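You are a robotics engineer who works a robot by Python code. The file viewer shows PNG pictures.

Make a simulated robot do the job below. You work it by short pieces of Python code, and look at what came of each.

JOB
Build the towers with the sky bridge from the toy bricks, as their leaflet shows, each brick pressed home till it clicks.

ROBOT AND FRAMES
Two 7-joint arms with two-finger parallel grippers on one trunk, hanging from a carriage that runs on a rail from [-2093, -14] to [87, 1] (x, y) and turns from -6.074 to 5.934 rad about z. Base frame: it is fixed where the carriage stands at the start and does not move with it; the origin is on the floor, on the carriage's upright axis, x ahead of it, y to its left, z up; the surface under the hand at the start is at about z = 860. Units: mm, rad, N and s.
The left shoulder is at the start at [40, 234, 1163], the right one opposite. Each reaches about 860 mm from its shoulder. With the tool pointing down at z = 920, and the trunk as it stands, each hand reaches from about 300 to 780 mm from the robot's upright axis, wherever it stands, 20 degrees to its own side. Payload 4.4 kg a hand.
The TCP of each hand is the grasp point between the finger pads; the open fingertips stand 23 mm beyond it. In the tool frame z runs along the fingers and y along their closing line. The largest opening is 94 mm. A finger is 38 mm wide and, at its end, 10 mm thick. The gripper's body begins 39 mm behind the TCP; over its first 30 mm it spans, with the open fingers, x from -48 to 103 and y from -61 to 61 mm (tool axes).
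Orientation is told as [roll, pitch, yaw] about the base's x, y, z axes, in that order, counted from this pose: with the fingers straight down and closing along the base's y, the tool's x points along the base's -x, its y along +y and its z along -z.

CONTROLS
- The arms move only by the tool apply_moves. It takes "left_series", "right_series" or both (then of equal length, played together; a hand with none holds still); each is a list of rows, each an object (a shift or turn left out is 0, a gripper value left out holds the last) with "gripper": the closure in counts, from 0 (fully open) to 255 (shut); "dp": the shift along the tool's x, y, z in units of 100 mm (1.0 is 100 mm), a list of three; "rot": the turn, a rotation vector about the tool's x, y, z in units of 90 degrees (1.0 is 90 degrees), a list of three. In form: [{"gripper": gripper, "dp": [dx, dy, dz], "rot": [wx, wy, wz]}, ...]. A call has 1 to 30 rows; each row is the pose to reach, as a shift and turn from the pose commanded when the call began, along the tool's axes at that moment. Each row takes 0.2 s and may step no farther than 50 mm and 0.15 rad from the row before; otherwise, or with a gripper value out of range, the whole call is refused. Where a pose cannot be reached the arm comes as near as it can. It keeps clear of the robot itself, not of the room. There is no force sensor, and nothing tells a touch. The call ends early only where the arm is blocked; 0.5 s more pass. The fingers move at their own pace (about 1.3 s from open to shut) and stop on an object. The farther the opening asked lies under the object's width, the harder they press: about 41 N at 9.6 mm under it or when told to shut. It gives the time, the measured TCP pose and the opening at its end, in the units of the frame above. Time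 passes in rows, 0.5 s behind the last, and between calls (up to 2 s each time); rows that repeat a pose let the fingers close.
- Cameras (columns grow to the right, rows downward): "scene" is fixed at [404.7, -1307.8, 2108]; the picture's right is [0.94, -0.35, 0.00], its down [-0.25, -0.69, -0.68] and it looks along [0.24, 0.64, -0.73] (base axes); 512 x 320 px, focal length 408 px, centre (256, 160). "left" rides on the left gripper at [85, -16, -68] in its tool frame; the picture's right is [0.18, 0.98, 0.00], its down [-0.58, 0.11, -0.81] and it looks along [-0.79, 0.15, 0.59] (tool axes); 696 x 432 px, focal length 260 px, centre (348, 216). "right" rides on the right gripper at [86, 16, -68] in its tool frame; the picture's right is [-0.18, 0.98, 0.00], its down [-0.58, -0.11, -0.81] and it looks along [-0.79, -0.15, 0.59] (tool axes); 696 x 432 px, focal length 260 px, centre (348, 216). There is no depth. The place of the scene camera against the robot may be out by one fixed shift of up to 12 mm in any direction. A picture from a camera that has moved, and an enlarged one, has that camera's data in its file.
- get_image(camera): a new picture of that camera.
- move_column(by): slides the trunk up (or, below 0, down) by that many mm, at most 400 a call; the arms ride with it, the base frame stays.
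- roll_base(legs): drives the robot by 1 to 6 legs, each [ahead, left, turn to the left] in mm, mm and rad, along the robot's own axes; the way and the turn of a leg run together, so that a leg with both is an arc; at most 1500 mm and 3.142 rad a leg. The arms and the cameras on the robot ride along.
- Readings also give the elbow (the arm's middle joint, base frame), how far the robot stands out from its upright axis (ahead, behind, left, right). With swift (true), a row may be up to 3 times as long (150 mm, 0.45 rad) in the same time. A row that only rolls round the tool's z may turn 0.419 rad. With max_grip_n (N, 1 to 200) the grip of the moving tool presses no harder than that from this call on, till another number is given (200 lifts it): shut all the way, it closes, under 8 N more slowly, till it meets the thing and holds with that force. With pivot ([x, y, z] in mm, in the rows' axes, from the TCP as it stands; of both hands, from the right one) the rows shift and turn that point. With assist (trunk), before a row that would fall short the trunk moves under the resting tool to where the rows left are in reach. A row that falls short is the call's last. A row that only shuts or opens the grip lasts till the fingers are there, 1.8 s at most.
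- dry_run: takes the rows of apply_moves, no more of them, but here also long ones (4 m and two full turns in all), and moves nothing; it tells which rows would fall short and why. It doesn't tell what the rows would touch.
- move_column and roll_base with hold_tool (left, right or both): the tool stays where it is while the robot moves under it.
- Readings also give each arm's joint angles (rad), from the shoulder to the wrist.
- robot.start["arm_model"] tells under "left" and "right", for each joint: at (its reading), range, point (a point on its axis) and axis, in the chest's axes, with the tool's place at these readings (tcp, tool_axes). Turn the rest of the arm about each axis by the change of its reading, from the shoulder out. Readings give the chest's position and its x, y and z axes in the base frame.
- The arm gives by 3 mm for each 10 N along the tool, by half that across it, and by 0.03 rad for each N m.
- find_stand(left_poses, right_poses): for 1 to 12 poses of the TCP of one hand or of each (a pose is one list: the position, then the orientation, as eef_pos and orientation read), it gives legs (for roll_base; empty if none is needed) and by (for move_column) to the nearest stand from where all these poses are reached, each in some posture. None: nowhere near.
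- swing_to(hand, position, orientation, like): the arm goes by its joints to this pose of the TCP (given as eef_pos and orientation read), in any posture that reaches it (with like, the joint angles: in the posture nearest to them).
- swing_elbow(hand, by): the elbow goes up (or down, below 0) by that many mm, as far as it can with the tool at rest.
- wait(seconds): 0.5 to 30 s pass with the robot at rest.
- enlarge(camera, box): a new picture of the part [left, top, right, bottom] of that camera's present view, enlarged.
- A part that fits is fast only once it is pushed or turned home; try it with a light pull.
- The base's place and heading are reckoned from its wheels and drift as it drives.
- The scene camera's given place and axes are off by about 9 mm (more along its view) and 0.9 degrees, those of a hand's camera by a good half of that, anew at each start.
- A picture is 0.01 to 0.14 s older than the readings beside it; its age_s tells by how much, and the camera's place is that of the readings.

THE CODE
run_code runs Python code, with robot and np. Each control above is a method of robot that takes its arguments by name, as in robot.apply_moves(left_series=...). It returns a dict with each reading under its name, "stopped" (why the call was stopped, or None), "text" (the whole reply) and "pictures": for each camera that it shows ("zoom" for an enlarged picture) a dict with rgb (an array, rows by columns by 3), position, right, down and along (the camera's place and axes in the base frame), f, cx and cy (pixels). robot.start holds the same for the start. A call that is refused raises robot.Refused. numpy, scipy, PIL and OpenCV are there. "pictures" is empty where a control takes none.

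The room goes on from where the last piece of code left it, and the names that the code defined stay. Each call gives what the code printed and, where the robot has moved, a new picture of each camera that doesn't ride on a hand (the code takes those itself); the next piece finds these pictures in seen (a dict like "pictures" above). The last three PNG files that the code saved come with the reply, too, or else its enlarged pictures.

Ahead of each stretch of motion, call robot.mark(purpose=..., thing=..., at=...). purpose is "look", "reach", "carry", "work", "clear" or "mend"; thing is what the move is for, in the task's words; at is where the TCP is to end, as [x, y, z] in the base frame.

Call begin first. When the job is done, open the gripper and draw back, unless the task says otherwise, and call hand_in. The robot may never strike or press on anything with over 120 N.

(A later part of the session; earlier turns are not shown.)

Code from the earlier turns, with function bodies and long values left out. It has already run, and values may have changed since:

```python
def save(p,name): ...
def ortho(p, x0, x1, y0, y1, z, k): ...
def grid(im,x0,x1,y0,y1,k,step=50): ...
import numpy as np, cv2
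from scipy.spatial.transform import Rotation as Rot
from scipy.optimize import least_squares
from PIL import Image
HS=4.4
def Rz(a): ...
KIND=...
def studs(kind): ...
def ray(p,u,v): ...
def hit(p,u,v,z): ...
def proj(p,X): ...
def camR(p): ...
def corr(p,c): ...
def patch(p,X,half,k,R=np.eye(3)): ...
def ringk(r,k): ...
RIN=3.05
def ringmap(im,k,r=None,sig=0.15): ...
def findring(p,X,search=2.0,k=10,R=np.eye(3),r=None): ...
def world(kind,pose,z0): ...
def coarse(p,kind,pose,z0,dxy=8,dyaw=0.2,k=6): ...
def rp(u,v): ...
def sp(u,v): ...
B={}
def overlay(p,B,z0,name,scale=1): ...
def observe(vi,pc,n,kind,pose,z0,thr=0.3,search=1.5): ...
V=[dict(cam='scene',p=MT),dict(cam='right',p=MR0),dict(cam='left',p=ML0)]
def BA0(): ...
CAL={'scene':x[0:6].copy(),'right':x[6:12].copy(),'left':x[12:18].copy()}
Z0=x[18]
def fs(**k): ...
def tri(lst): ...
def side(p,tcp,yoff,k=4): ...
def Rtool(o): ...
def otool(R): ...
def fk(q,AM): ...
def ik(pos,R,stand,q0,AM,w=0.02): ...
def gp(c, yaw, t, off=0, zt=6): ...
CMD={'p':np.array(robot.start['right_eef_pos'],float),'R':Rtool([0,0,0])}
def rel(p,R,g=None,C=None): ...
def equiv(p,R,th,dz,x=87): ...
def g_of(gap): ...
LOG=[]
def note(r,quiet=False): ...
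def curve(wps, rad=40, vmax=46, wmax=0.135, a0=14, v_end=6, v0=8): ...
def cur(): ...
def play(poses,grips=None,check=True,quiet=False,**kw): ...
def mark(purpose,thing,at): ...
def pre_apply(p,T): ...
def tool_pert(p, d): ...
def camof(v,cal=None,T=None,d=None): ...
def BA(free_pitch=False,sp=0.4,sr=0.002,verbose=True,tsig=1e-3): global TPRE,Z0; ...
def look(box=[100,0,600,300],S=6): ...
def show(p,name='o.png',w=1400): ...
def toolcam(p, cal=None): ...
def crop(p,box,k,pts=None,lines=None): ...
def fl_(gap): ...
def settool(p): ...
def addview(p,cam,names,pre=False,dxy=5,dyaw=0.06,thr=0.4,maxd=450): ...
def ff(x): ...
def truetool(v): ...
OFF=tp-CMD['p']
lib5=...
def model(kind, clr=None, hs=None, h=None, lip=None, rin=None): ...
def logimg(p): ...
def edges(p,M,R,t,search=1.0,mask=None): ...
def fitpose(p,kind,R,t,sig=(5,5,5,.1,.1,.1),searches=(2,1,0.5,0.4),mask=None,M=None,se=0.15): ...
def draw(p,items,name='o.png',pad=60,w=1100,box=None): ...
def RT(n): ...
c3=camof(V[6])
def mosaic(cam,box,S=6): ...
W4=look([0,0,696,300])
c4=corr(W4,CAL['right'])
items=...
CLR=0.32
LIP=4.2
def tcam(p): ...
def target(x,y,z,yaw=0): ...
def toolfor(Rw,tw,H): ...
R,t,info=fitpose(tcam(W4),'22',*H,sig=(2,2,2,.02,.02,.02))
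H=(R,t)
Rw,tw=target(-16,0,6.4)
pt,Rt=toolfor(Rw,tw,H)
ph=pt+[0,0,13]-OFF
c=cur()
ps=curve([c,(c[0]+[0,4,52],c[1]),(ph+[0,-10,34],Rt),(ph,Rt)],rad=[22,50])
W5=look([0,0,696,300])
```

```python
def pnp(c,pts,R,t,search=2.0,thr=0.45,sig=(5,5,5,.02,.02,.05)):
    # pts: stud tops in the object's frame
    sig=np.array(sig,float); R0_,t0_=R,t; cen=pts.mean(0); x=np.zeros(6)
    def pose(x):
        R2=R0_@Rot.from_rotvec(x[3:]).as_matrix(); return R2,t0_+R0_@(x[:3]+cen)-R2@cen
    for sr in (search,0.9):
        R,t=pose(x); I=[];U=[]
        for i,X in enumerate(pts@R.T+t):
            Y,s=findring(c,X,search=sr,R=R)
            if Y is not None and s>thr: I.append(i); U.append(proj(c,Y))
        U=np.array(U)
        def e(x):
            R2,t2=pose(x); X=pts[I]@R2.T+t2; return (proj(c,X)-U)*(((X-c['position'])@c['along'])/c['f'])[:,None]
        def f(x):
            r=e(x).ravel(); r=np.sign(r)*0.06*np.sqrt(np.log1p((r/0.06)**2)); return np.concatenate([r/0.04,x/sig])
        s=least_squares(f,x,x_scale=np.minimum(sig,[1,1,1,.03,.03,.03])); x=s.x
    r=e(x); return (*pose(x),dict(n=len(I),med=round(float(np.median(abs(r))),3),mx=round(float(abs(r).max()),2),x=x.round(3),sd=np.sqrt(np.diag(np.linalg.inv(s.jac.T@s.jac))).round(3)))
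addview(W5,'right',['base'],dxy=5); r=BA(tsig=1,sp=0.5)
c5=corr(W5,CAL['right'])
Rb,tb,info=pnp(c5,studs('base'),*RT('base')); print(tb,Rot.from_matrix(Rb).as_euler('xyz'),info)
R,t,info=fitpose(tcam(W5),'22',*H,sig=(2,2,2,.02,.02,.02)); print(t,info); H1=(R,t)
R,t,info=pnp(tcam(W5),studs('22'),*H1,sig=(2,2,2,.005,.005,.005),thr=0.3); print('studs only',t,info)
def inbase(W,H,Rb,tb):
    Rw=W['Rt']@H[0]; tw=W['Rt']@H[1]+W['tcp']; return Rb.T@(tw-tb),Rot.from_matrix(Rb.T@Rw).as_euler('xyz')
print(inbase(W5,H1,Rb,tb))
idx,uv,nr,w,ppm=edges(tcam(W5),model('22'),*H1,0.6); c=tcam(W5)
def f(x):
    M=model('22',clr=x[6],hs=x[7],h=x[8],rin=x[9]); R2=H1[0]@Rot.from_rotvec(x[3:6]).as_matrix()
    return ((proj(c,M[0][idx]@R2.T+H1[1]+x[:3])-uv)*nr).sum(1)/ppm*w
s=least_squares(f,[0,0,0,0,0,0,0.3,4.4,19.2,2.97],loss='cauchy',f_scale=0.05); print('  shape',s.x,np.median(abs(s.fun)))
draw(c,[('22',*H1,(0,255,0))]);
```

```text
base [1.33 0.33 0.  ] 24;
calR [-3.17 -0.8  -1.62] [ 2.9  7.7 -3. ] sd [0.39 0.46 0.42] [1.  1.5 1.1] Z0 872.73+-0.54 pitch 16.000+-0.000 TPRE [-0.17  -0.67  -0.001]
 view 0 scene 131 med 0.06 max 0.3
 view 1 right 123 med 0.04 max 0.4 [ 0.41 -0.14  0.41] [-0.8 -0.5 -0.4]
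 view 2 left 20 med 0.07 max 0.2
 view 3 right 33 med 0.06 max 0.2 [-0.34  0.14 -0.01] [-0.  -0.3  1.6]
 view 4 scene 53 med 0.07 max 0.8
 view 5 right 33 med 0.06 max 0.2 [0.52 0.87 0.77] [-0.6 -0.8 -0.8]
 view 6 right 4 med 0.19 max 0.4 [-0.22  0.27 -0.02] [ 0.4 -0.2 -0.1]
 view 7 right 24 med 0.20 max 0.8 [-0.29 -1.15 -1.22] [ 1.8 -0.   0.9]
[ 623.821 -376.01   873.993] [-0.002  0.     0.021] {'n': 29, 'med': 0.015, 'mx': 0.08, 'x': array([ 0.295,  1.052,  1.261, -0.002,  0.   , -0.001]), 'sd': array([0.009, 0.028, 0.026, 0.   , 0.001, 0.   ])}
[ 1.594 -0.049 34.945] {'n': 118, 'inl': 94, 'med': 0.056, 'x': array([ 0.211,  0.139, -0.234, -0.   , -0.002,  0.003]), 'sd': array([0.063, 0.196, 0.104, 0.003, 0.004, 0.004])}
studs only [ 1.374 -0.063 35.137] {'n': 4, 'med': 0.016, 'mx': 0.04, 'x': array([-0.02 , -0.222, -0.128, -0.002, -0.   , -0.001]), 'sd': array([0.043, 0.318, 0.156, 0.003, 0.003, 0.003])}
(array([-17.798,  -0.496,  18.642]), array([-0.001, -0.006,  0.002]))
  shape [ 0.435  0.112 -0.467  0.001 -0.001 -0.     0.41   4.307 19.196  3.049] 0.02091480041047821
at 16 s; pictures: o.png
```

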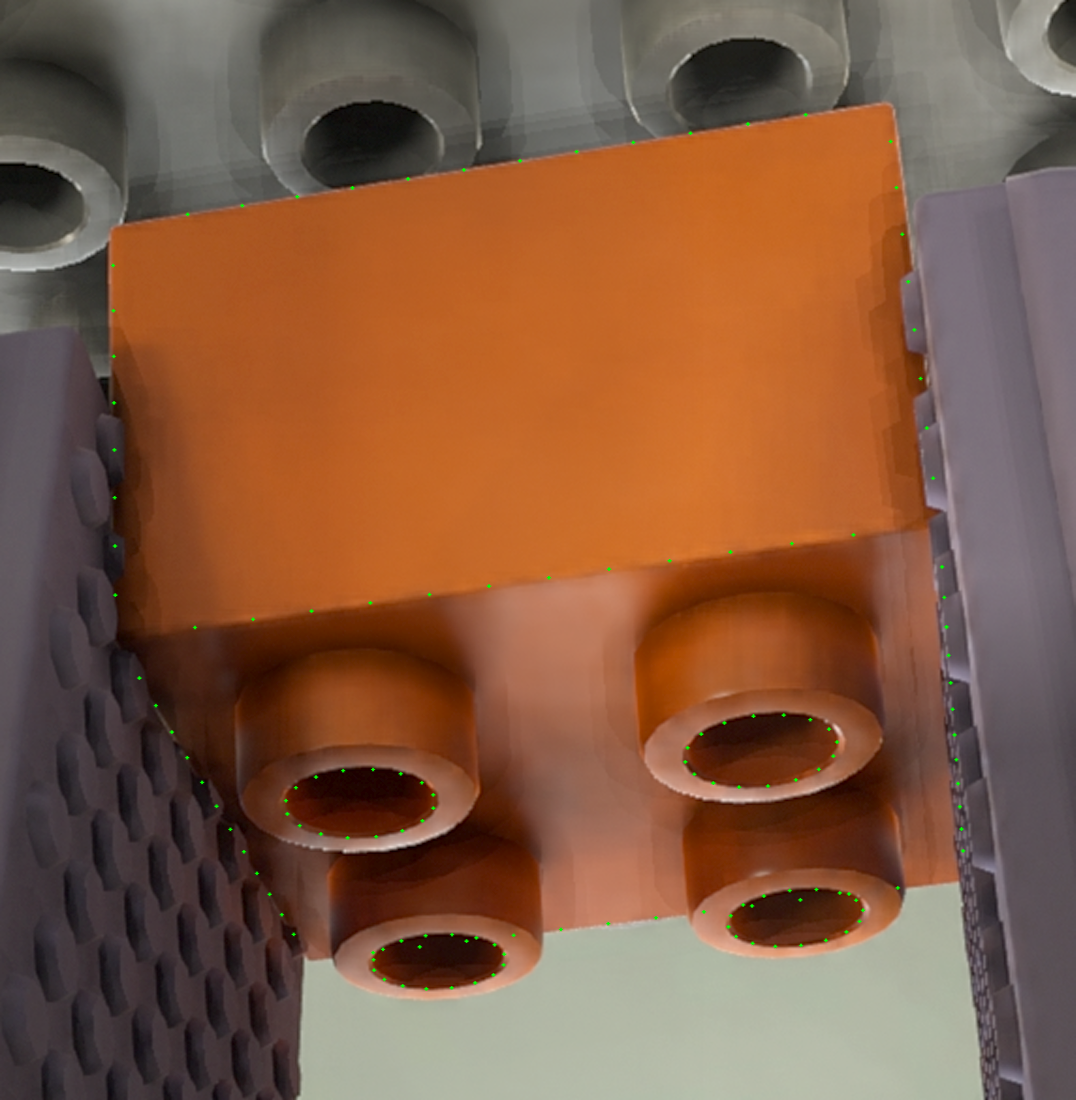

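```python
def aim(W,H,Rb,tb,loc,yaw=0):
    # commanded pose that brings the held brick to loc in the plate's frame
    p,R=toolfor(Rb@Rz(yaw),tb+Rb@np.asarray(loc,float),H)
    dR=R@W['Rt'].T
    return CMD['p']+(p-W['tcp']),dR@CMD['R']
H=H1
pa,Ra=aim(W5,H,Rb,tb,[-16,0,6.4]); print(pa-CMD['p'],Rot.from_matrix(Ra@CMD['R'].T).as_rotvec())
mark('work','orange 2x2 brick',pa)
play([(pa+[0,0,z],Ra) for z in (9,6,3.5,1,-1)])
def measure(kind,H,pts,box=[100,0,600,260],pr=True,thr=0.45,search=2.5):
    W=look(box); c=corr(W,CAL['right'])
    # predict with the commanded pose, which is steadier than the readings
    Rb,tb,i1=pnp(c,pts,*RT('base'),search=search,thr=thr)
    R,t,i2=fitpose(tcam(W),kind,*H,sig=(2,2,2,.03,.03,.03))
    loc,e=inbase(W,(R,t),Rb,tb)
    if pr: print('plate',tb,Rot.from_matrix(Rb).as_euler('xyz'),{k:i1[k] for k in('n','med','mx')},'sd',i1['sd'][:3]); print('in hand',t,i2); print('BRICK IN PLATE FRAME',loc.round(2),e)
    return W,(R,t),Rb,tb
W6,H2,Rb,tb=measure('22',H,studs('base')); show(W6)
```

```text
[  2.018   0.491 -12.236] [ 0.001  0.006 -0.002]
t 17.5 tcp [ 610.  -369.   914.8] err [ 1.92 -0.44  2.74] rot err mrad [ 1.7 -0.   0.6] gap 30.3 stopped None q [ 1.46  1.85 -1.78  2.09  1.25 -1.47  2.4 ] chest z 1167.1
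plate [ 624.545 -377.102  872.172] [-0.     0.     0.023] {'n': 30, 'med': 0.018, 'mx': 0.09} sd [0.008 0.025 0.022]
in hand [ 1.718 -0.027 34.85 ] {'n': 116, 'inl': 95, 'med': 0.046, 'x': array([ 0.012,  0.127,  0.059,  0.002, -0.001, -0.   ]), 'sd': array([0.061, 0.177, 0.096, 0.003, 0.003, 0.004])}
BRICK IN PLATE FRAME [-16.04  -0.65   8.52] [0.003 0.003 0.002]
at 18 s; pictures: scene, o.png
```

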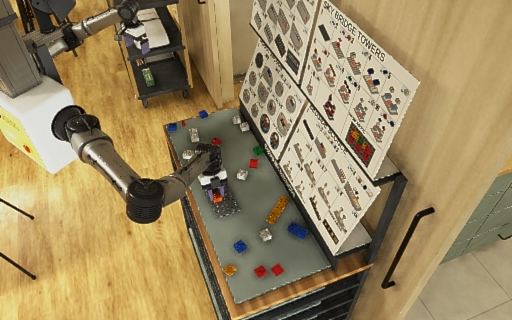

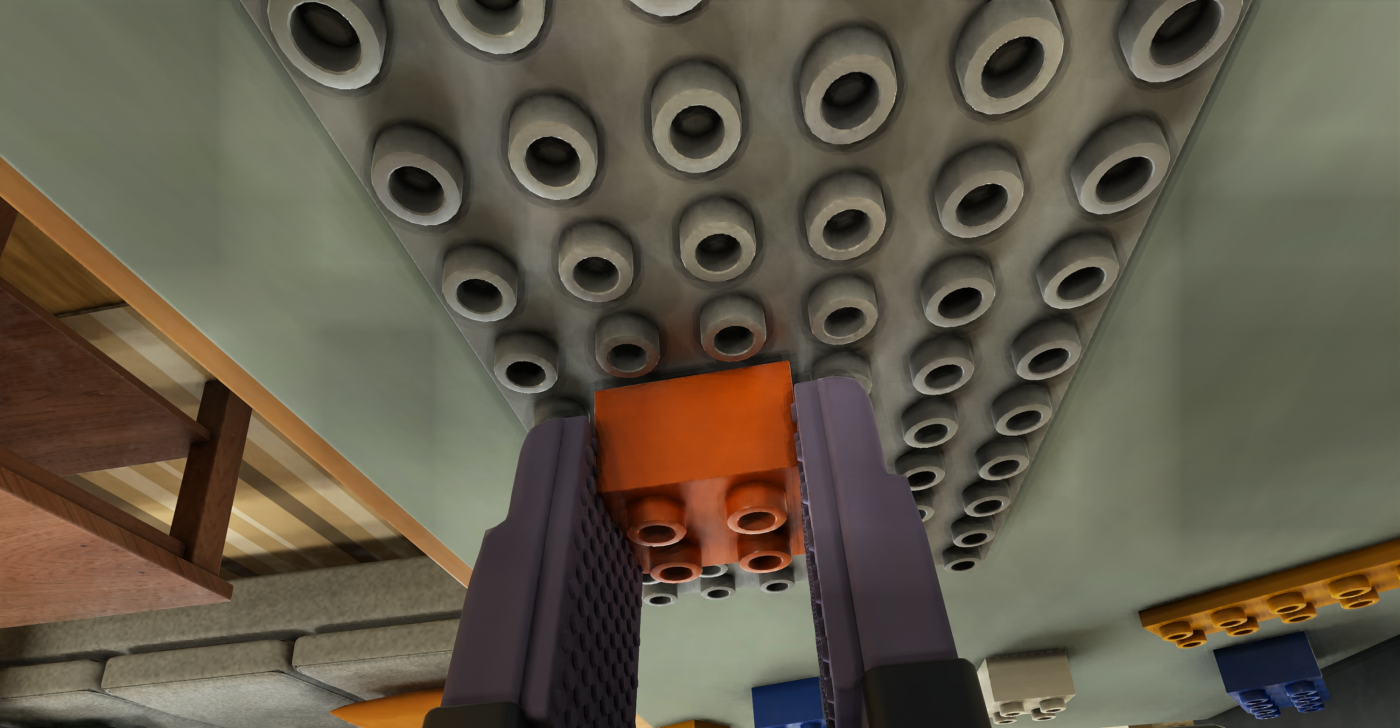

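```python
play([(pa+[0,0,z],Ra) for z in (-3.5,-6,-8)])
W7,H2,Rb,tb=measure('22',H,studs('base')); draw(corr(W7,CAL['right']),[('22',Rb,tb+Rb@[-16,0,6.4],(0,255,0))],pad=200);
```

```text
t 18.3 tcp [ 610.4 -370.9  912.9] err [ 2.32 -2.34  7.84] rot err mrad [-1.3 -1.  -1.2] gap 30.3 stopped None q [ 1.45  1.84 -1.78  2.09  1.24 -1.46  2.4 ] chest z 1167.3
plate [ 621.965 -376.19   871.981] [-0.001  0.002  0.022] {'n': 25, 'med': 0.027, 'mx': 0.14} sd [0.01  0.022 0.021]
in hand [ 1.648 -0.05  34.884] {'n': 113, 'inl': 90, 'med': 0.05, 'x': array([-0.009,  0.059,  0.044,  0.001, -0.001,  0.002]), 'sd': array([0.066, 0.226, 0.114, 0.003, 0.003, 0.004])}
BRICK IN PLATE FRAME [-16.06  -0.69   6.2 ] [0.001 0.002 0.004]
at 18 s; pictures: scene, o.png
```

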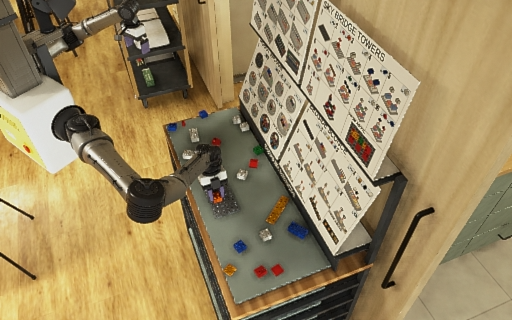

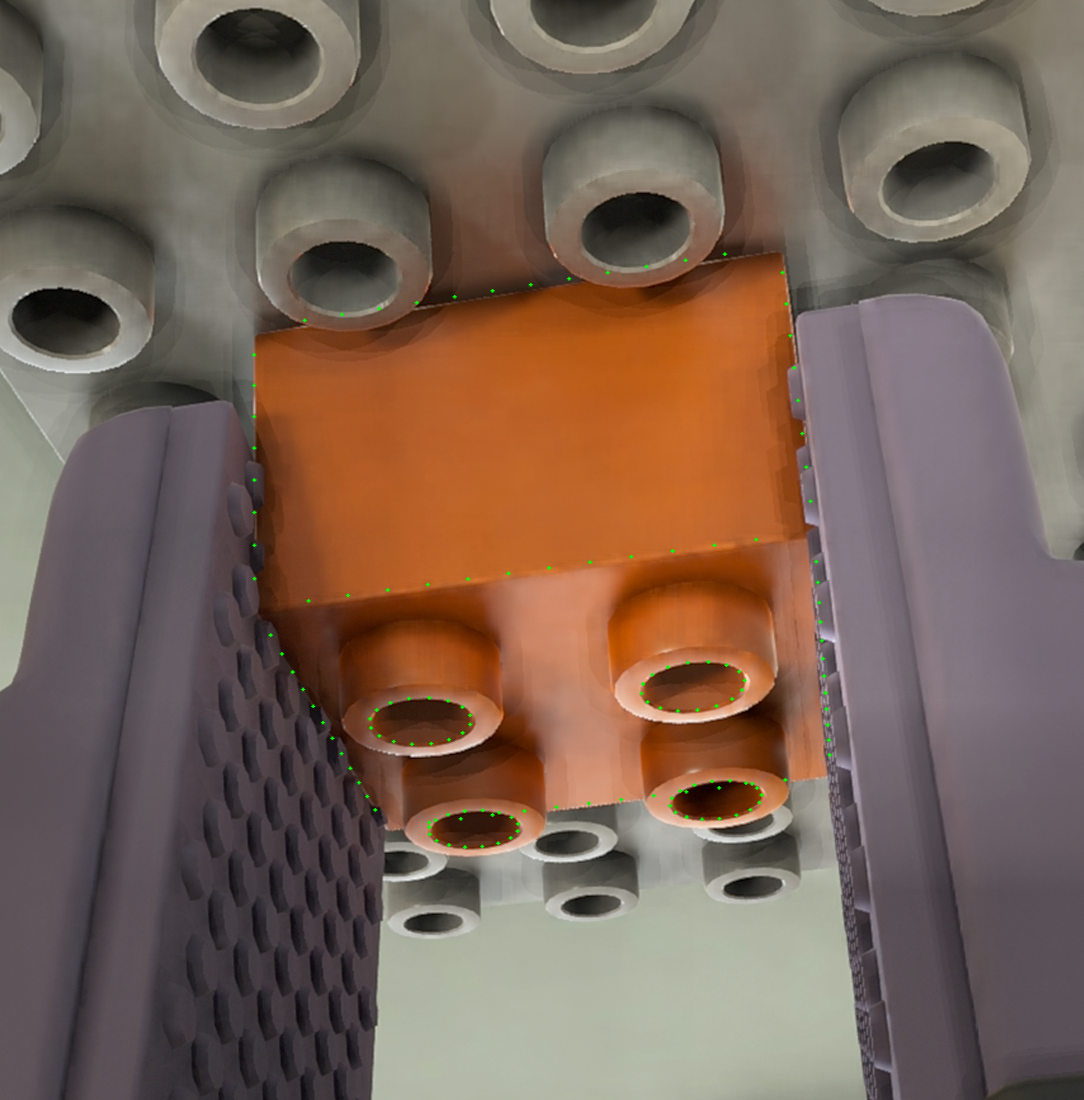

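```python
CLR=0.41; RIN=3.03
mark('work','orange 2x2 brick',pa+[0,0,2])
play([(pa+[0,0,z],Ra) for z in (-2,2.2)])
W8,H2,Rb,tb=measure('22',H,studs('base')); draw(corr(W8,CAL['right']),[('22',Rb,tb+Rb@[-16,0,6.4],(0,255,0))],pad=200);
for W in (W6,W7):
    c=corr(W,CAL['right']); Rb_,tb_,i1=pnp(c,studs('base'),*RT('base'),search=2.5); R,t,i2=fitpose(tcam(W),'22',*H,sig=(2,2,2,.03,.03,.03)); print(inbase(W,(R,t),Rb_,tb_),i2['med'])
```

```text
t 19.0 tcp [ 609.6 -369.6  914.7] err [ 1.52 -1.04 -0.56] rot err mrad [ 3.7 -0.9  1.8] gap 30.3 stopped None q [ 1.45  1.85 -1.77  2.09  1.25 -1.46  2.39] chest z 1165.6
plate [ 621.966 -376.999  873.182] [0.003 0.002 0.024] {'n': 33, 'med': 0.029, 'mx': 0.17} sd [0.008 0.022 0.02 ]
in hand [ 1.67  -0.064 34.877] {'n': 117, 'inl': 85, 'med': 0.046, 'x': array([-0.004,  0.088,  0.046,  0.   ,  0.001, -0.001]), 'sd': array([0.069, 0.248, 0.125, 0.003, 0.003, 0.004])}
BRICK IN PLATE FRAME [-16.09  -0.65   6.22] [0.001 0.005 0.001]
(array([-16.023,  -0.428,   8.616]), array([0.003, 0.004, 0.003])) 0.034
(array([-16.006,  -0.411,   6.423]), array([-0.   ,  0.003,  0.004])) 0.045
at 19 s; pictures: scene, o.png
```

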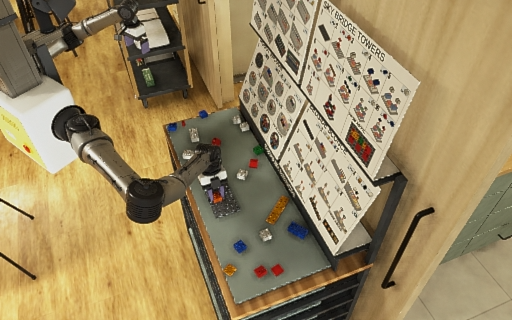

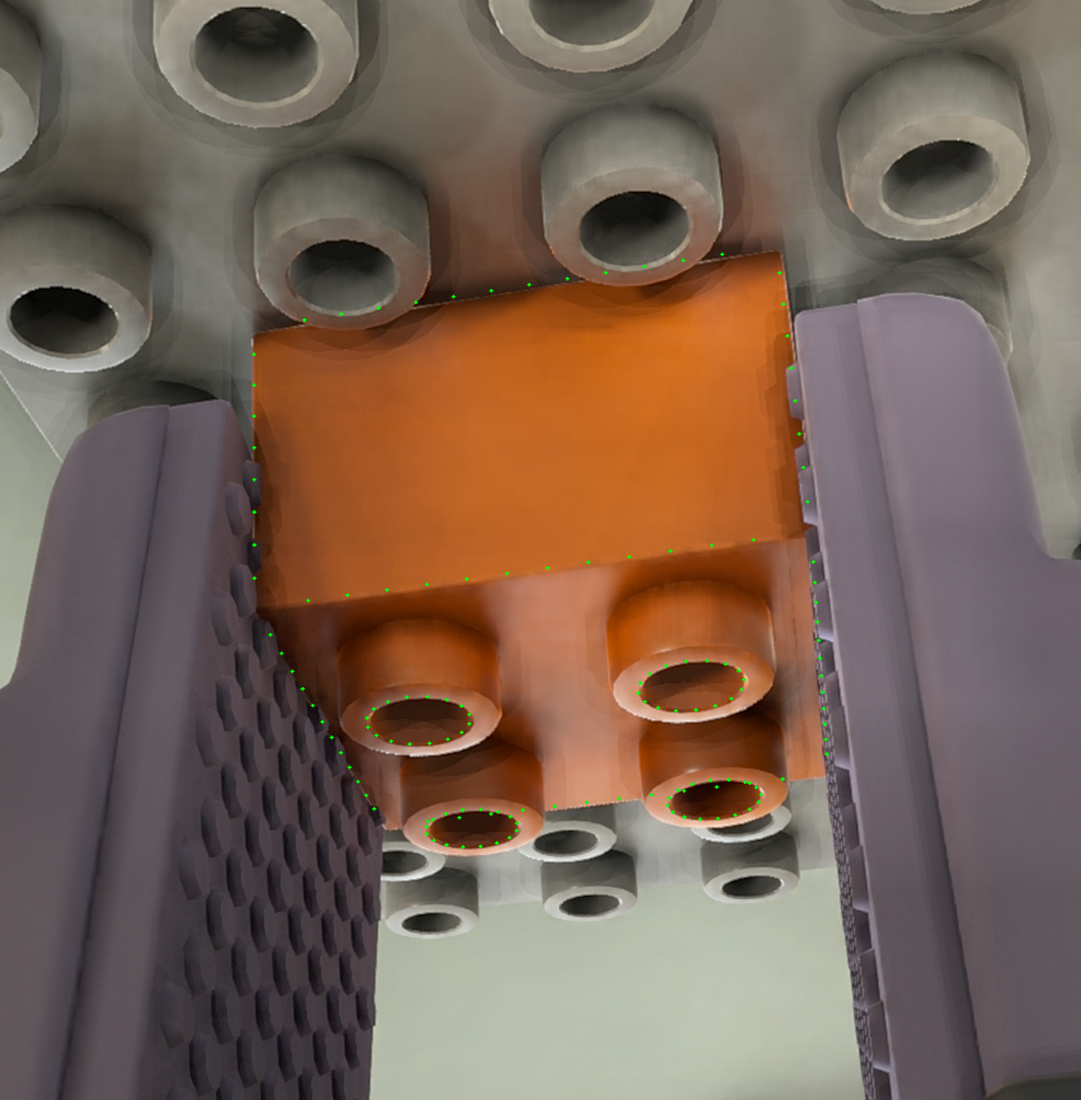

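```python
for W in (W6,W7,W8):
    c=corr(W,CAL['right']); Rb_,tb_,i1=pnp(c,studs('base'),*RT('base'),search=2.5)
    # express camera in plate frame and fit a loose brick there
    R,t,i2=fitpose(c,'22',*RT('white1'),sig=(5,5,5,.01,.01,.05),searches=(4,2,1,1))
    uv=proj(c,t); print(uv,i2['n'],i2['med'],W['tcp'])
def shift(A,Bq,box):
    l,t,r_,b=box; a=A['rgb'][t:b,l:r_].astype(np.float32).mean(2); b_=Bq['rgb'][t:b,l:r_].astype(np.float32).mean(2)
    return np.round(cv2.phaseCorrelate(a,b_,cv2.createHanningWindow(a.shape[::-1],cv2.CV_32F))[0],2)
print('long plate',shift(W7,W8,(2400,1100,3000,1450)),'white',shift(W7,W8,(2050,1330,2400,1560)),'plate',shift(W7,W8,(900,100,2200,700)),'far furniture',shift(W7,W8,(0,500,500,1300)))
# tile
B['tile']=dict(kind='tile',pose=np.array([708.,-723,0.22]))
for vi in (3,5,1):
    c=camof(V[vi]); R,t,i2=fitpose(c,'tile',*RT('tile'),sig=(8,8,.01,.001,.001,.1),searches=(6,4,2,1,1)); print(t,Rot.from_matrix(R).as_euler('xyz'),i2['med'],i2['n'])
    if vi==5: draw(c,[('tile',R,t,(0,255,0))],w=600); tilepose=np.array([t[0],t[1],Rot.from_matrix(R).as_euler('xyz')[2]])
B['tile']['pose']=tilepose
for l in LOG: print((l[2]-l[0]).round(1),(Rot.from_matrix(l[3]@l[1].T).as_rotvec()*1000).round(1))
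```

```text
[2180.794 1420.943] 128 0.165 [ 608.291 -370.689  914.792]
[2184.019 1429.135] 103 0.186 [ 605.78  -369.654  912.312]
[2180.756 1423.778] 116 0.147 [ 605.735 -370.629  913.541]
long plate [-7.83 -7.34] white [-4.07 -5.27] plate [ 0.49 -0.54] far furniture [-1.82  3.59]
[ 704.713 -724.156  872.732] [ 0.    -0.     0.216] 0.097 84
[ 704.743 -724.137  872.732] [ 0.    -0.     0.216] 0.085 84
[ 704.762 -724.264  872.732] [ 0.    -0.001  0.215] 0.089 84
[ 0.6 -2.7  0.1] [ 0.7 -0.7 -2.9]
[ 0.8 -0.9  0.6] [ 1.3 -1.5  1.2]
[ 1.3 -0.8  0.2] [-0.3 -4.8  4.4]
[ 1.9 -1.1 -0.3] [ 0.7 -4.8 -0.6]
[ 1.1 -0.8 -1.1] [-2.6 -1.5 -1.8]
[ 1.9 -0.4  2.7] [ 1.7 -0.   0.6]
[ 2.3 -2.3  7.8] [-1.3 -1.  -1.2]
[ 1.5 -1.  -0.6] [ 3.7 -0.9  1.8]
at 19 s; pictures: o.png
```

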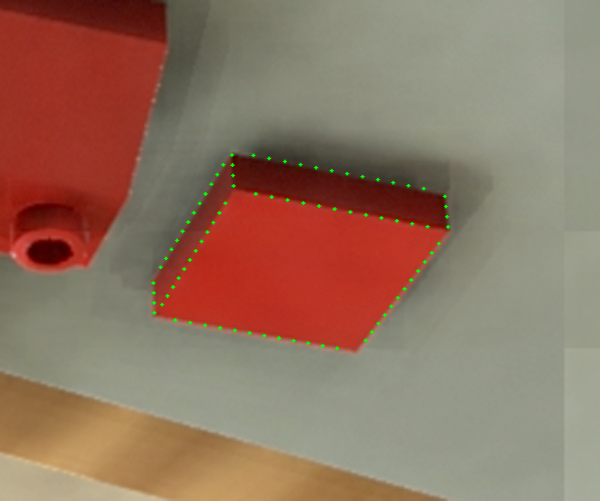

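```python
B['orange_']=dict(kind='22')
BUILT=[('22',(-16,0,6.4),0)]
o=B['tile']['pose']
pg,Rg=gp(o[:2],o[2]-np.pi/2,np.radians(8.5),off=0,zt=0.6)
OFF=np.array([0.3,-0.8,0.0])
ph=pg+[0,0,28]-OFF
rows=[(pa,Ra),(pa,Ra)]; gr=[None,g_of(40)]
ps=curve([(pa,Ra),(pa+[0,0,48],Ra),(ph+[-8,25,26],Rg),(ph,Rg)],rad=[22,40]); print(len(ps))
print(robot.dry_run(right_series=[rel(*ps[-1]),rel(pg-OFF,Rg)])['text'])
mark('clear','orange 2x2 brick',pa+[0,0,48])
play(rows+ps[:3],gr+[None]*3) if False else None
```

```text
12
every row is in reach
at 19 s; pictures: scene
```

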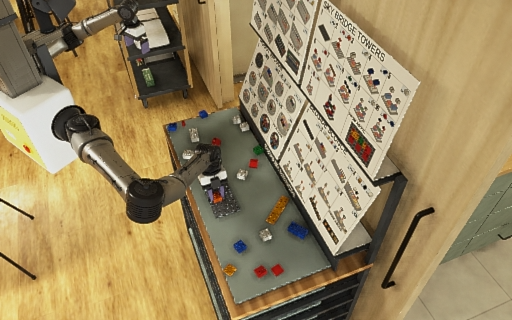

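```python
mark('clear','orange 2x2 brick',pa)
play(rows,gr)
mark('reach','red tile',pg)
play(ps,[g_of(40)]*len(ps))
W9=look(); print(W9['tcp'],otool(W9['Rt']))
c=corr(W9,CAL['right']); R,t,i2=fitpose(c,'tile',*RT('tile'),sig=(5,5,3,.004,.004,.1),searches=(3,2,1,0.5)); print(t,Rot.from_matrix(R).as_euler('xyz'),i2)
print('tile in tool',W9['Rt'].T@(t-W9['tcp']))
draw(c,[('tile',R,t,(0,255,0)),('slope',*RT('slope1'),(0,255,255))],pad=500,w=1400);
```

```text
t 19.9 tcp [ 607.9 -369.6  912.2] err [-0.18 -1.04 -0.86] rot err mrad [ 3.7 -0.9  1.8] gap 40.1 stopped None q [ 1.44  1.85 -1.78  2.09  1.25 -1.46  2.4 ] chest z 1165.9
t 22.8 tcp [ 706.1 -719.9  926.3] err [ 2.39  0.12 -0.59] rot err mrad [ 3.1 -3.4  2.1] gap 40.1 stopped None q [ 1.46  1.56 -2.05  0.43  2.02 -1.22  0.73] chest z 1165.4
[ 704.915 -720.436  927.331] [ 0.004 -0.147 -1.354]
[ 704.95  -725.373  872.113] [-0.002 -0.001  0.218] {'n': 52, 'inl': 38, 'med': 0.039, 'x': array([-0.068, -1.246, -0.619, -0.002, -0.001,  0.002]), 'sd': array([0.114, 0.331, 0.356, 0.004, 0.004, 0.004])}
tile in tool [ 3.334 -1.258 55.324]
at 23 s; pictures: scene, o.png
```

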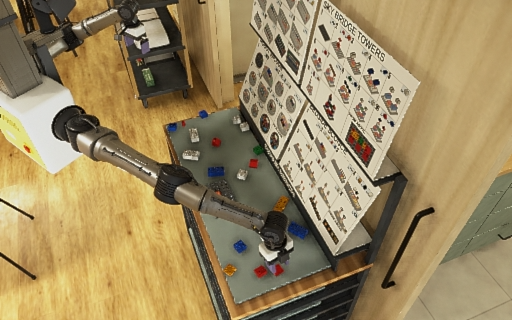

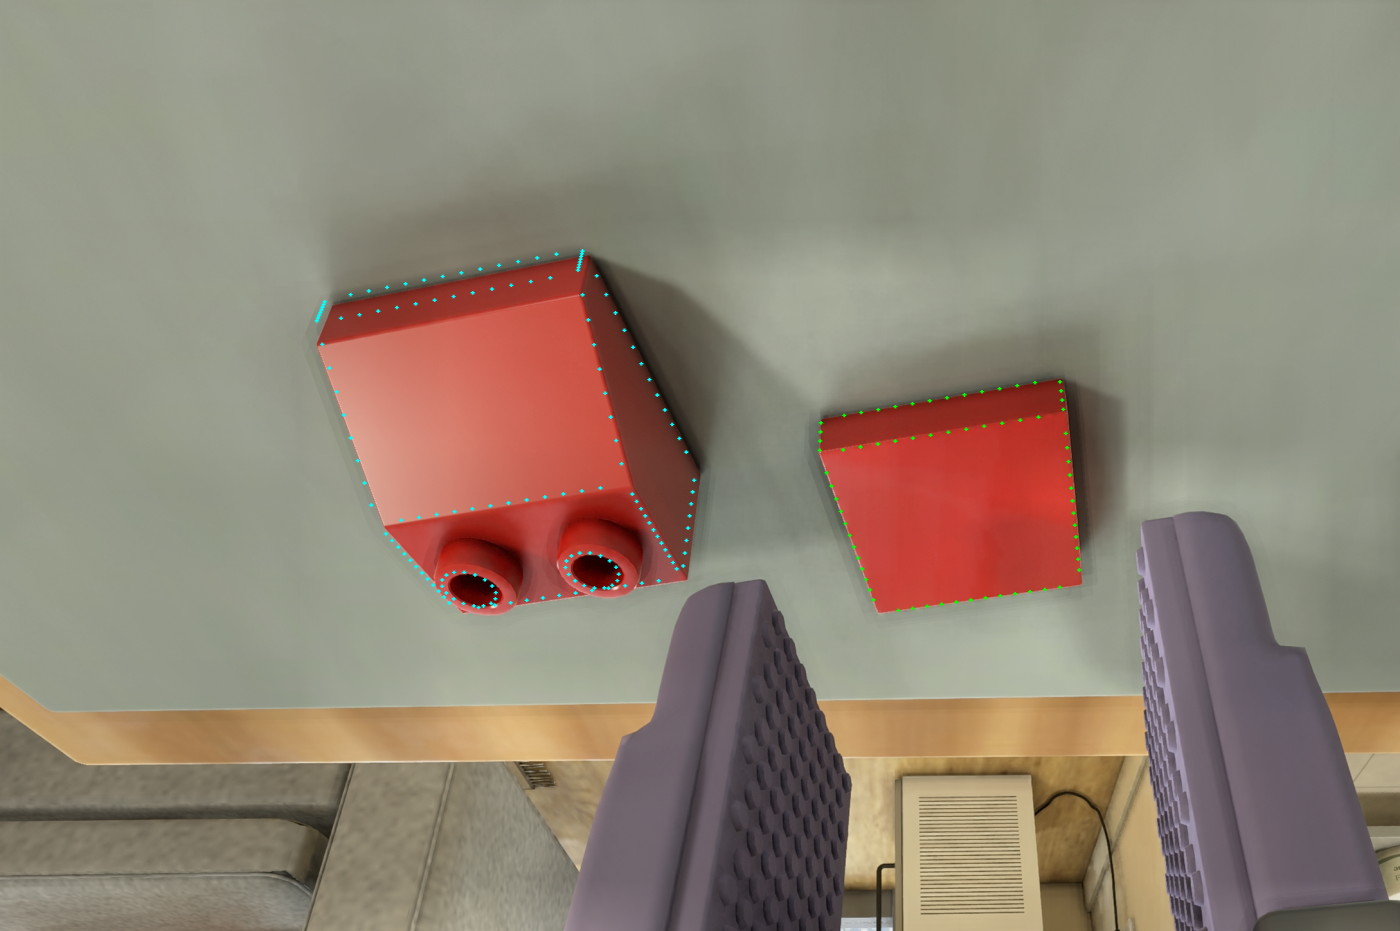

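```python
best=[]
for lip in (5,5.5,6,6.4,6.8,7.2,7.6,8):
    R2,t2,i2=fitpose(c,'slope',*RT('slope1'),sig=(5,5,3,.004,.004,.1),searches=(2,1,0.5),M=model('slope',lip=lip)); best.append((i2['inl'],lip)); print(lip,t2,i2['inl'],i2['med'])
LIP=max(best)[1]
print('slope in tool',W9['Rt'].T@(t2-W9['tcp']))
def gp2(t,yaw,tilt,off=0,zt=6,side=0):
    R=Rtool([0,-tilt,yaw]); d=np.array([np.cos(yaw),np.sin(yaw),0]); n=np.array([-d[1],d[0],0])
    tip=np.asarray(t)+[0,0,zt+19*np.sin(abs(tilt))]-off*d+side*n
    return tip-23*R[:,2],R
pg,Rg=gp2(t,0.218-np.pi/2,np.radians(8.5),0,0.7,side=0.8)
pc=CMD['p']+(pg-W9['tcp']); print(pc-CMD['p'])
ps=curve([cur(),(pc,CMD['R'])],v_end=3)
play(ps+[ps[-1]],[None]*len(ps)+[g_of(19)])
W10=look(); c=corr(W10,CAL['right'])
H=(W10['Rt'].T@R,W10['Rt'].T@(t-W10['tcp']))
R,t,i2=fitpose(tcam(W10),'tile',*H,sig=(2,2,2,.02,.02,.02)); print(t,i2); H=(R,t)
draw(tcam(W10),[('tile',R,t,(0,255,0))],pad=300);
```

```text
5 [ 650.668 -710.266  872.494] 99 0.051
5.5 [ 650.667 -710.266  872.494] 101 0.055
6 [ 650.643 -710.311  872.461] 103 0.064
6.4 [ 650.637 -710.316  872.457] 107 0.063
6.8 [ 650.598 -710.395  872.395] 109 0.073
7.2 [ 650.655 -710.334  872.446] 129 0.052
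7.6 [ 650.713 -710.232  872.517] 121 0.042
8 [ 650.701 -710.255  872.5  ] 110 0.051
slope in tool [ 29.436 -50.961  50.85 ]
[  0.081  -1.445 -28.962]
t 24.6 tcp [ 705.1 -722.8  899. ] err [ 1.31 -1.34  1.07] rot err mrad [ 1.2 -3.8  2.1] gap 30.6 stopped None q [ 1.14  1.43 -2.24  0.23  2.57 -1.18  0.59] chest z 1165.1
[-0.809 -1.005 27.16 ] {'n': 52, 'inl': 45, 'med': 0.033, 'x': array([-2.534, -1.165, -0.839, -0.037,  0.006, -0.001]), 'sd': array([0.2  , 0.607, 0.467, 0.006, 0.007, 0.007])}
at 25 s; pictures: scene, o.png
```

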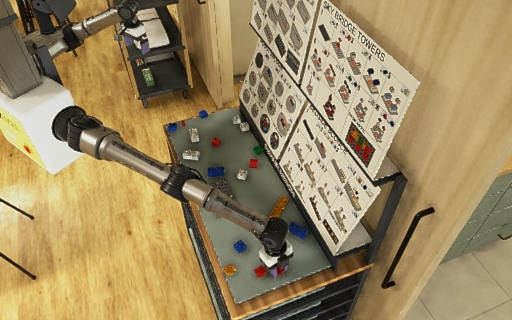

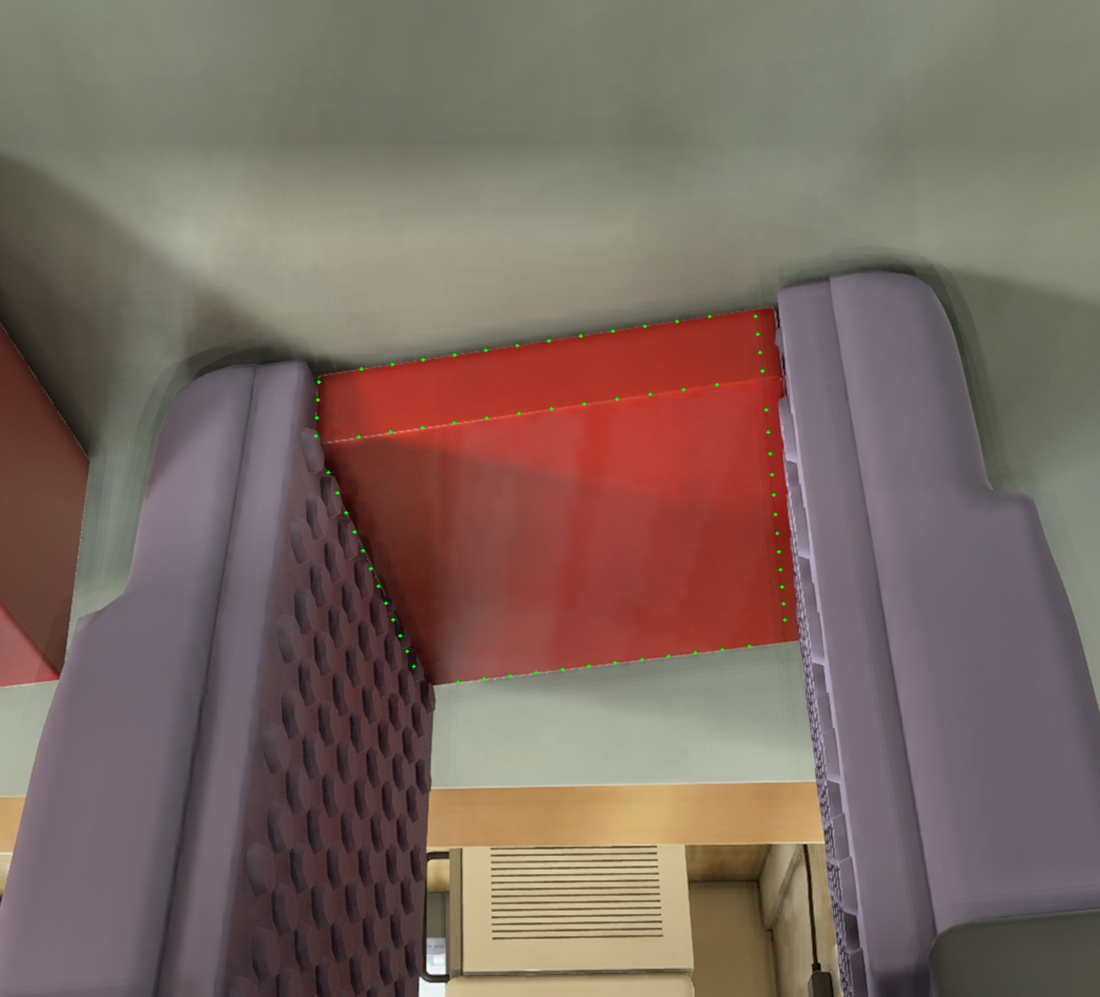

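```python
def square(H,y=-0.05):
    # align the brick with the pads and centre it
    R,t=H; k=np.abs(R[1]).argmax(); a=R[:,k]*np.sign(R[1,k]); ax=np.cross(a,[0,1,0])
    R=Rot.from_rotvec(ax).as_matrix()@R; t=t.copy(); t[1]=y; return R,t
def inhand(W,kind,H,sp=0.02,sxz=2.0,searches=(1.5,0.8,0.4,0.4),y=-0.05):
    R,t=square(H,y); k=np.abs(R[1]).argmax(); sig=[sxz,sxz,sxz,0.004,0.004,0.004]; sig[k]=0.08; sig[3+k]=sp
    R,t,i=fitpose(tcam(W),kind,R,t,sig=sig,searches=searches); return (R,t),i
R,t=Rz(0.218),np.array([704.95,-725.373,872.113])
H0=(CMD['R'].T@R,W9['Rt'].T@(t-W9['tcp']-(CMD['p']-W9['cmd'][0]))); print(H0[1])
H,i2=inhand(W10,'tile',H0,sp=0.005); print(H[1],i2)
draw(tcam(W10),[('tile',*H,(0,255,0))],pad=100);
```

```text
[ 0.493 -0.906 26.467]
[ 1.49  -0.045 24.802] {'n': 50, 'inl': 40, 'med': 0.063, 'x': array([ 0.009,  1.252,  1.499, -0.006,  0.001,  0.   ]), 'sd': array([0.072, 0.277, 0.215, 0.003, 0.003, 0.003])}
at 25 s; pictures: o.png
```

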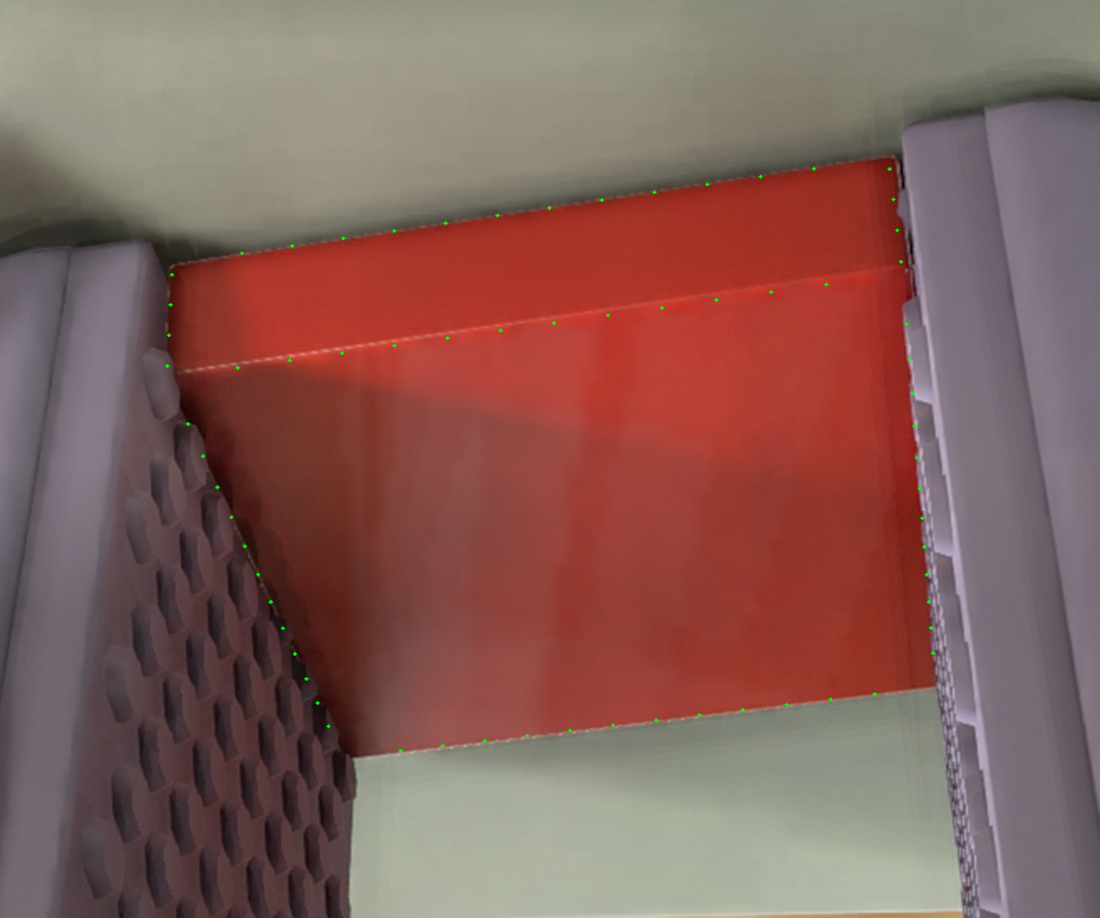

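```python
def peredge(c,kind,R,t,**k):
    M=model(kind,**k); idx,uv,nr,w,ppm=edges(c,M,R,t,0.9)
    X=M[0][idx]@R.T+t; r=((uv-proj(c,X))*nr).sum(1)/ppm
    out=M[2][idx]+M[3][idx]; sg=np.sign(((proj(c,X+0.2*out@R.T)-proj(c,X))*nr).sum(1))
    G={}
    for i,rr,s_ in zip(idx,r,sg):
        if M[4][i]==0: G.setdefault(tuple(np.round(M[2][i]+M[3][i],1)),[]).append(rr*s_)
    for k_,v in G.items(): print('  ',np.array(k_),np.round(v,2))
c=corr(W8,CAL['right']); Rb,tb,i1=pnp(c,studs('base'),*RT('base'),search=2.5)
print('orange, outward offsets'); peredge(c,'22',Rb,tb+Rb@[-16,0,6.4],clr=0.0)
R,t,i=pnp(c,studs('22'),Rb,tb+Rb@[-16,0,6.4],sig=(2,2,2,.001,.001,.001),thr=0.3); print(i)
c=corr(W9,CAL['right']); R2,t2,i=pnp(c,studs('slope'),*RT('slope1'),sig=(3,3,3,.001,.001,.003),thr=0.3); print(t2,i)
print('slope'); peredge(c,'slope',R2,t2,clr=0.0)
R,t,i2=fitpose(c,'tile',Rz(0.217),np.array([704.95,-725.3,t2[2]]),sig=(5,5,.01,.001,.001,.01),searches=(1,1,0.8),M=model('tile',clr=0.15),se=0.3); print(t,i2)
print('tile'); peredge(c,'tile',R,t,clr=0.0)
```

```text
orange, outward offsets
   [ 0.  1. -1.] [-0.27 -0.33 -0.37 -0.68 -0.48 -0.56 -0.6   0.37  0.27 -0.12 -0.79 -0.43]
   [ 0. -1.  1.] [-0.08  0.01 -0.55 -0.32 -0.54  0.09  0.12  0.12 -0.62 -0.34 -0.48]
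   [0. 1. 1.] [0.38 0.47 0.45 0.42 0.54 0.55 0.55 0.46 0.48 0.49 0.49 0.45]
   [-1.  0.  1.] [ 0.08 -0.44  0.92 -0.39 -0.07  0.14  0.27 -0.   -0.05 -0.34 -0.31 -0.65]
   [-1.  1.  0.] [-0.41 -0.09 -0.3   0.2  -0.51 -0.51 -0.52 -0.48]
{'n': 4, 'med': 0.02, 'mx': 0.05, 'x': array([ 0.004, -0.918, -0.313, -0.   ,  0.   ,  0.   ]), 'sd': array([0.037, 0.296, 0.146, 0.001, 0.001, 0.001])}
[ 650.449 -710.5    872.12 ] {'n': 2, 'med': 0.002, 'mx': 0.0, 'x': array([ 0.957,  0.037, -0.612, -0.   , -0.   ,  0.   ]), 'sd': array([0.327, 0.248, 0.337, 0.001, 0.001, 0.003])}
slope
   [-1.  0. -1.] [-0.58 -0.58 -0.58 -0.58 -0.58 -0.58 -0.59 -0.58 -0.57 -0.58 -0.58 -0.58]
   [ 0.  1. -1.] [-0.27 -0.3  -0.3  -0.24 -0.25 -0.28 -0.26 -0.3  -0.25 -0.26 -0.29 -0.29]
   [1. 1. 0.] [-0.29 -0.31 -0.31 -0.31 -0.32 -0.31 -0.31 -0.31]
   [1. 0. 1.] [-0.36 -0.79 -0.11 -0.14 -0.12 -0.13 -0.12 -0.52 -0.63  0.15 -0.12 -0.13]
   [ 0. -1.  1.] [-0.25 -0.86  0.17  0.05 -0.25 -0.27 -0.26 -0.24 -0.24 -0.24 -0.25 -0.25]
   [0. 1. 1.] [ 0.59 -0.34 -0.34 -0.35 -0.34 -0.33 -0.3  -0.29 -0.28 -0.06 -0.05 -0.25]
   [-0.6  0.   1.8] [-0.02 -0.02 -0.02 -0.01 -0.01 -0.01 -0.02 -0.03 -0.03 -0.02 -0.   -0.01]
   [-0.6 -1.   0.8] [-0.38 -0.43 -0.43 -0.45 -0.47 -0.49 -0.5  -0.53]
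   [-0.6  1.   0.8] [-0.38 -0.37 -0.35 -0.36 -0.18 -0.17 -0.29 -0.16]
   [-1.6  0.   0.8] [-0.58 -0.57 -0.57 -0.57 -0.41 -0.42 -0.38 -0.38 -0.37 -0.37 -0.37 -0.38]
   [-1. -1. -0.] [-0.72 -0.72 -0.72 -0.71 -0.71 -0.72 -0.7  -0.69]
   [-1.  1.  0.] [-0.04 -0.03 -0.   -0.01  0.02  0.02 -0.05  0.43]
[ 705.206 -725.221  872.119] {'n': 52, 'inl': 33, 'med': 0.085, 'x': array([ 0.267,  0.022, -0.   ,  0.   , -0.   , -0.001]), 'sd': array([0.093, 0.087, 0.01 , 0.001, 0.001, 0.006])}
tile
   [ 0.  1. -1.] [-0.42 -0.42 -0.42 -0.42 -0.43 -0.44 -0.44 -0.45 -0.47 -0.46 -0.47 -0.47]
   [ 0. -1.  1.] [-0.18 -0.18 -0.17 -0.19 -0.19 -0.2  -0.2  -0.21 -0.21 -0.2  -0.22 -0.23]
   [0. 1. 1.] [-0.15 -0.16 -0.15 -0.13 -0.13 -0.1  -0.1  -0.08 -0.08 -0.08 -0.06 -0.08]
   [-1.  0.  1.] [-0.14 -0.16 -0.16 -0.18 -0.2  -0.19 -0.17  0.02  0.01  0.01 -0.   -0.  ]
   [-1.  1.  0.] [-0.27 -0.27 -0.26 -0.27]
at 25 s; pictures: none, as the robot has not moved
```

```python
def scene_check(items,box=[190,160,275,235],name='o.png',upd=True):
    S=mosaic('scene',box); c=camof(dict(cam='scene',p=S,pre=True))
    pose,s=coarse(c,'base',B['base']['pose'],Z0,dxy=6,dyaw=0.08)
    Rb,tb,i1=pnp(c,studs('base'),Rz(pose[2]),np.array([pose[0],pose[1],Z0]),search=1.5,thr=0.3,sig=(3,3,.01,1e-4,1e-4,.05))
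    yaw=Rot.from_matrix(Rb).as_euler('xyz')[2]; print('plate',tb,round(yaw,4),i1['n'],i1['med'])
    if upd: B['base']['pose']=np.array([tb[0],tb[1],yaw])
    for kind,loc,yw in items:
        if kind=='tile': continue
        R,t=Rb@Rz(yw),tb+Rb@np.array(loc,float); out=[]
        for X in studs(kind)@R.T+t:
            Y,s=findring(c,X,search=2.5)
            if Y is not None and s>0.33: out.append((Rb.T@(Y-X))[:2].round(2).tolist())
        print(kind,loc,out)
    draw(c,[(k,Rb@Rz(yw),tb+Rb@np.array(loc,float),(0,255,0)) for k,loc,yw in items],name=name,box=(0,0,S['rgb'].shape[1],S['rgb'].shape[0]),w=1000)
    return c
print(B['base']['pose'])
cs=scene_check(BUILT)
```

```text
[ 623.552 -377.046    0.022]
plate [ 623.327 -376.741  872.732] 0.0227 18 0.041
22 (-16, 0, 6.4) []
at 25 s; pictures: o.png
```

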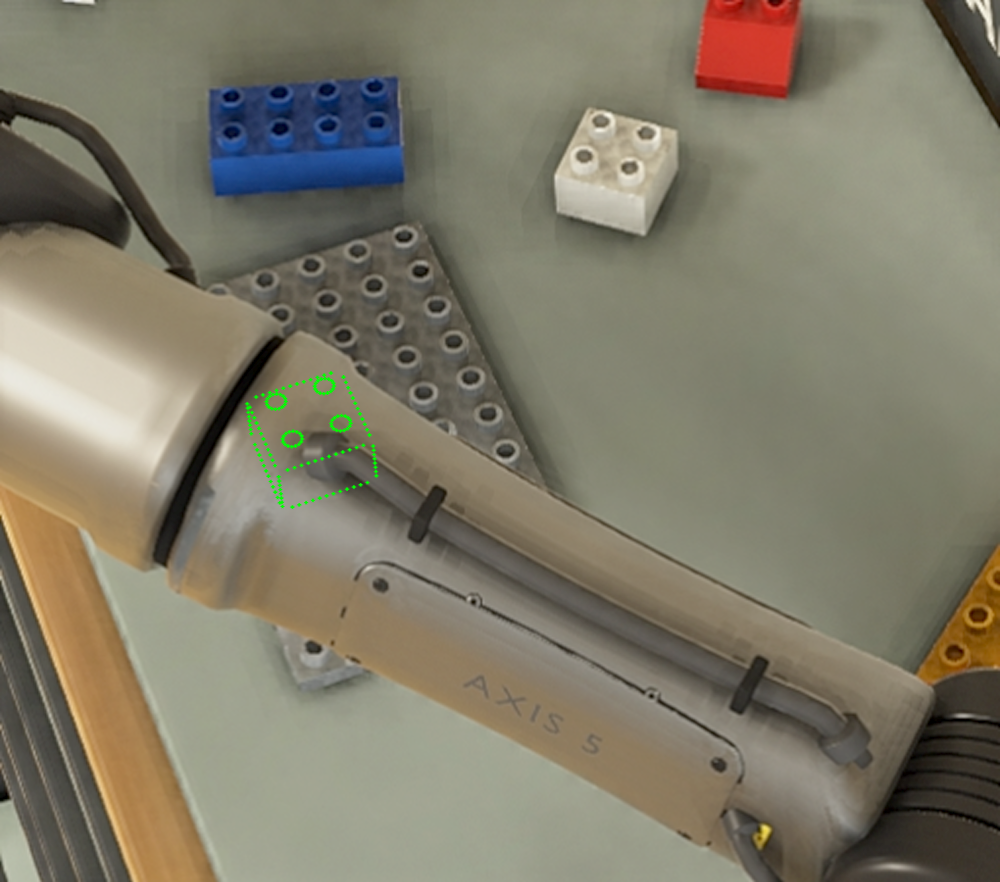

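```python
CLR=0.2; GAPB=0.35
lib5=lib5.replace("prof=[(-a,0),(a,0),(a,h),(0,h),(-a,lip)]","prof=[(-a,GAPB),(a,GAPB),(a,h),(0,h),(-a,lip)]").replace("prof=[(-a,0),(a,0),(a,h),(-a,h)]","prof=[(-a,GAPB),(a,GAPB),(a,h),(-a,h)]").replace("CLR=0.1; LIP=3.4","CLR=0.2; LIP=7.2")
exec(lib5)
R,t=Rz(0.217),np.array([705.2,-725.22,872.12])
H0=(CMD['R'].T@R,W9['Rt'].T@(t-W9['tcp']-(CMD['p']-W9['cmd'][0]))); print(H0[1])
H,i2=inhand(W10,'tile',H0,sp=0.005,sxz=0.5); print(H[1],i2)
draw(tcam(W10),[('tile',*H,(0,255,0))],pad=100,name='o2.png');
Rw,tw=target(-16,0,25.6)
pt,Rt=toolfor(Rw,tw,H); print(pt,otool(Rt))
OFF=np.array([-0.8,-0.8,0.0])
ph=pt+[0,0,13]-OFF
c=cur()
ps=curve([c,(c[0]+[-3,6,60],c[1]),(ph+[0,-12,26],Rt),(ph,Rt)],rad=[25,50]); print(len(ps))
mark('carry','red tile',pt)
play(ps)
W11=look(); c=corr(W11,CAL['right']); print(W11['tcp'])
Rb,tb,i1=pnp(c,studs('base'),*RT('base'),search=2.8); print(tb,i1)
H1,i2=inhand(W11,'tile',H,sp=0.005,sxz=0.5); print(H1[1],i2)
print(inbase(W11,H1,Rb,tb))
draw(c,[('22',Rb,tb+Rb@[-16,0,6.4],(0,255,255)),('tile',W11['Rt']@H1[0],W11['Rt']@H1[1]+W11['tcp'],(0,255,0))],pad=150);
```

```text
[ 0.586 -0.629 26.447]
[ 0.872 -0.065 25.605] {'n': 52, 'inl': 46, 'med': 0.041, 'x': array([-0.009,  0.445,  0.79 , -0.012,  0.002,  0.001]), 'sd': array([0.066, 0.217, 0.172, 0.003, 0.003, 0.003])}
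[ 607.293 -374.483  923.818] [ 0.002 -0.137 -1.55 ]
12
t 27.4 tcp [ 607.6 -374.6  938. ] err [-0.49 -0.92  1.18] rot err mrad [ 4.7 -6.9  2.8] gap 30.6 stopped None q [ 1.41  1.92 -1.66  2.08  1.39 -1.41  2.29] chest z 1164.1
[ 606.623 -374.427  936.338]
[ 624.039 -376.591  872.294] {'n': 30, 'med': 0.018, 'mx': 0.19, 'x': array([ 0.719,  0.134, -0.438, -0.   ,  0.   ,  0.002]), 'sd': array([0.009, 0.023, 0.03 , 0.   , 0.   , 0.   ])}
[ 1.068 -0.063 25.744] {'n': 51, 'inl': 30, 'med': 0.068, 'x': array([-0.009,  0.162, -0.164,  0.004,  0.001,  0.001]), 'sd': array([0.066, 0.218, 0.175, 0.003, 0.003, 0.003])}
(array([-17.245,   0.225,  38.38 ]), array([ 0.008, -0.007,  0.001]))
at 27 s; pictures: scene, o2.png, o.png
```

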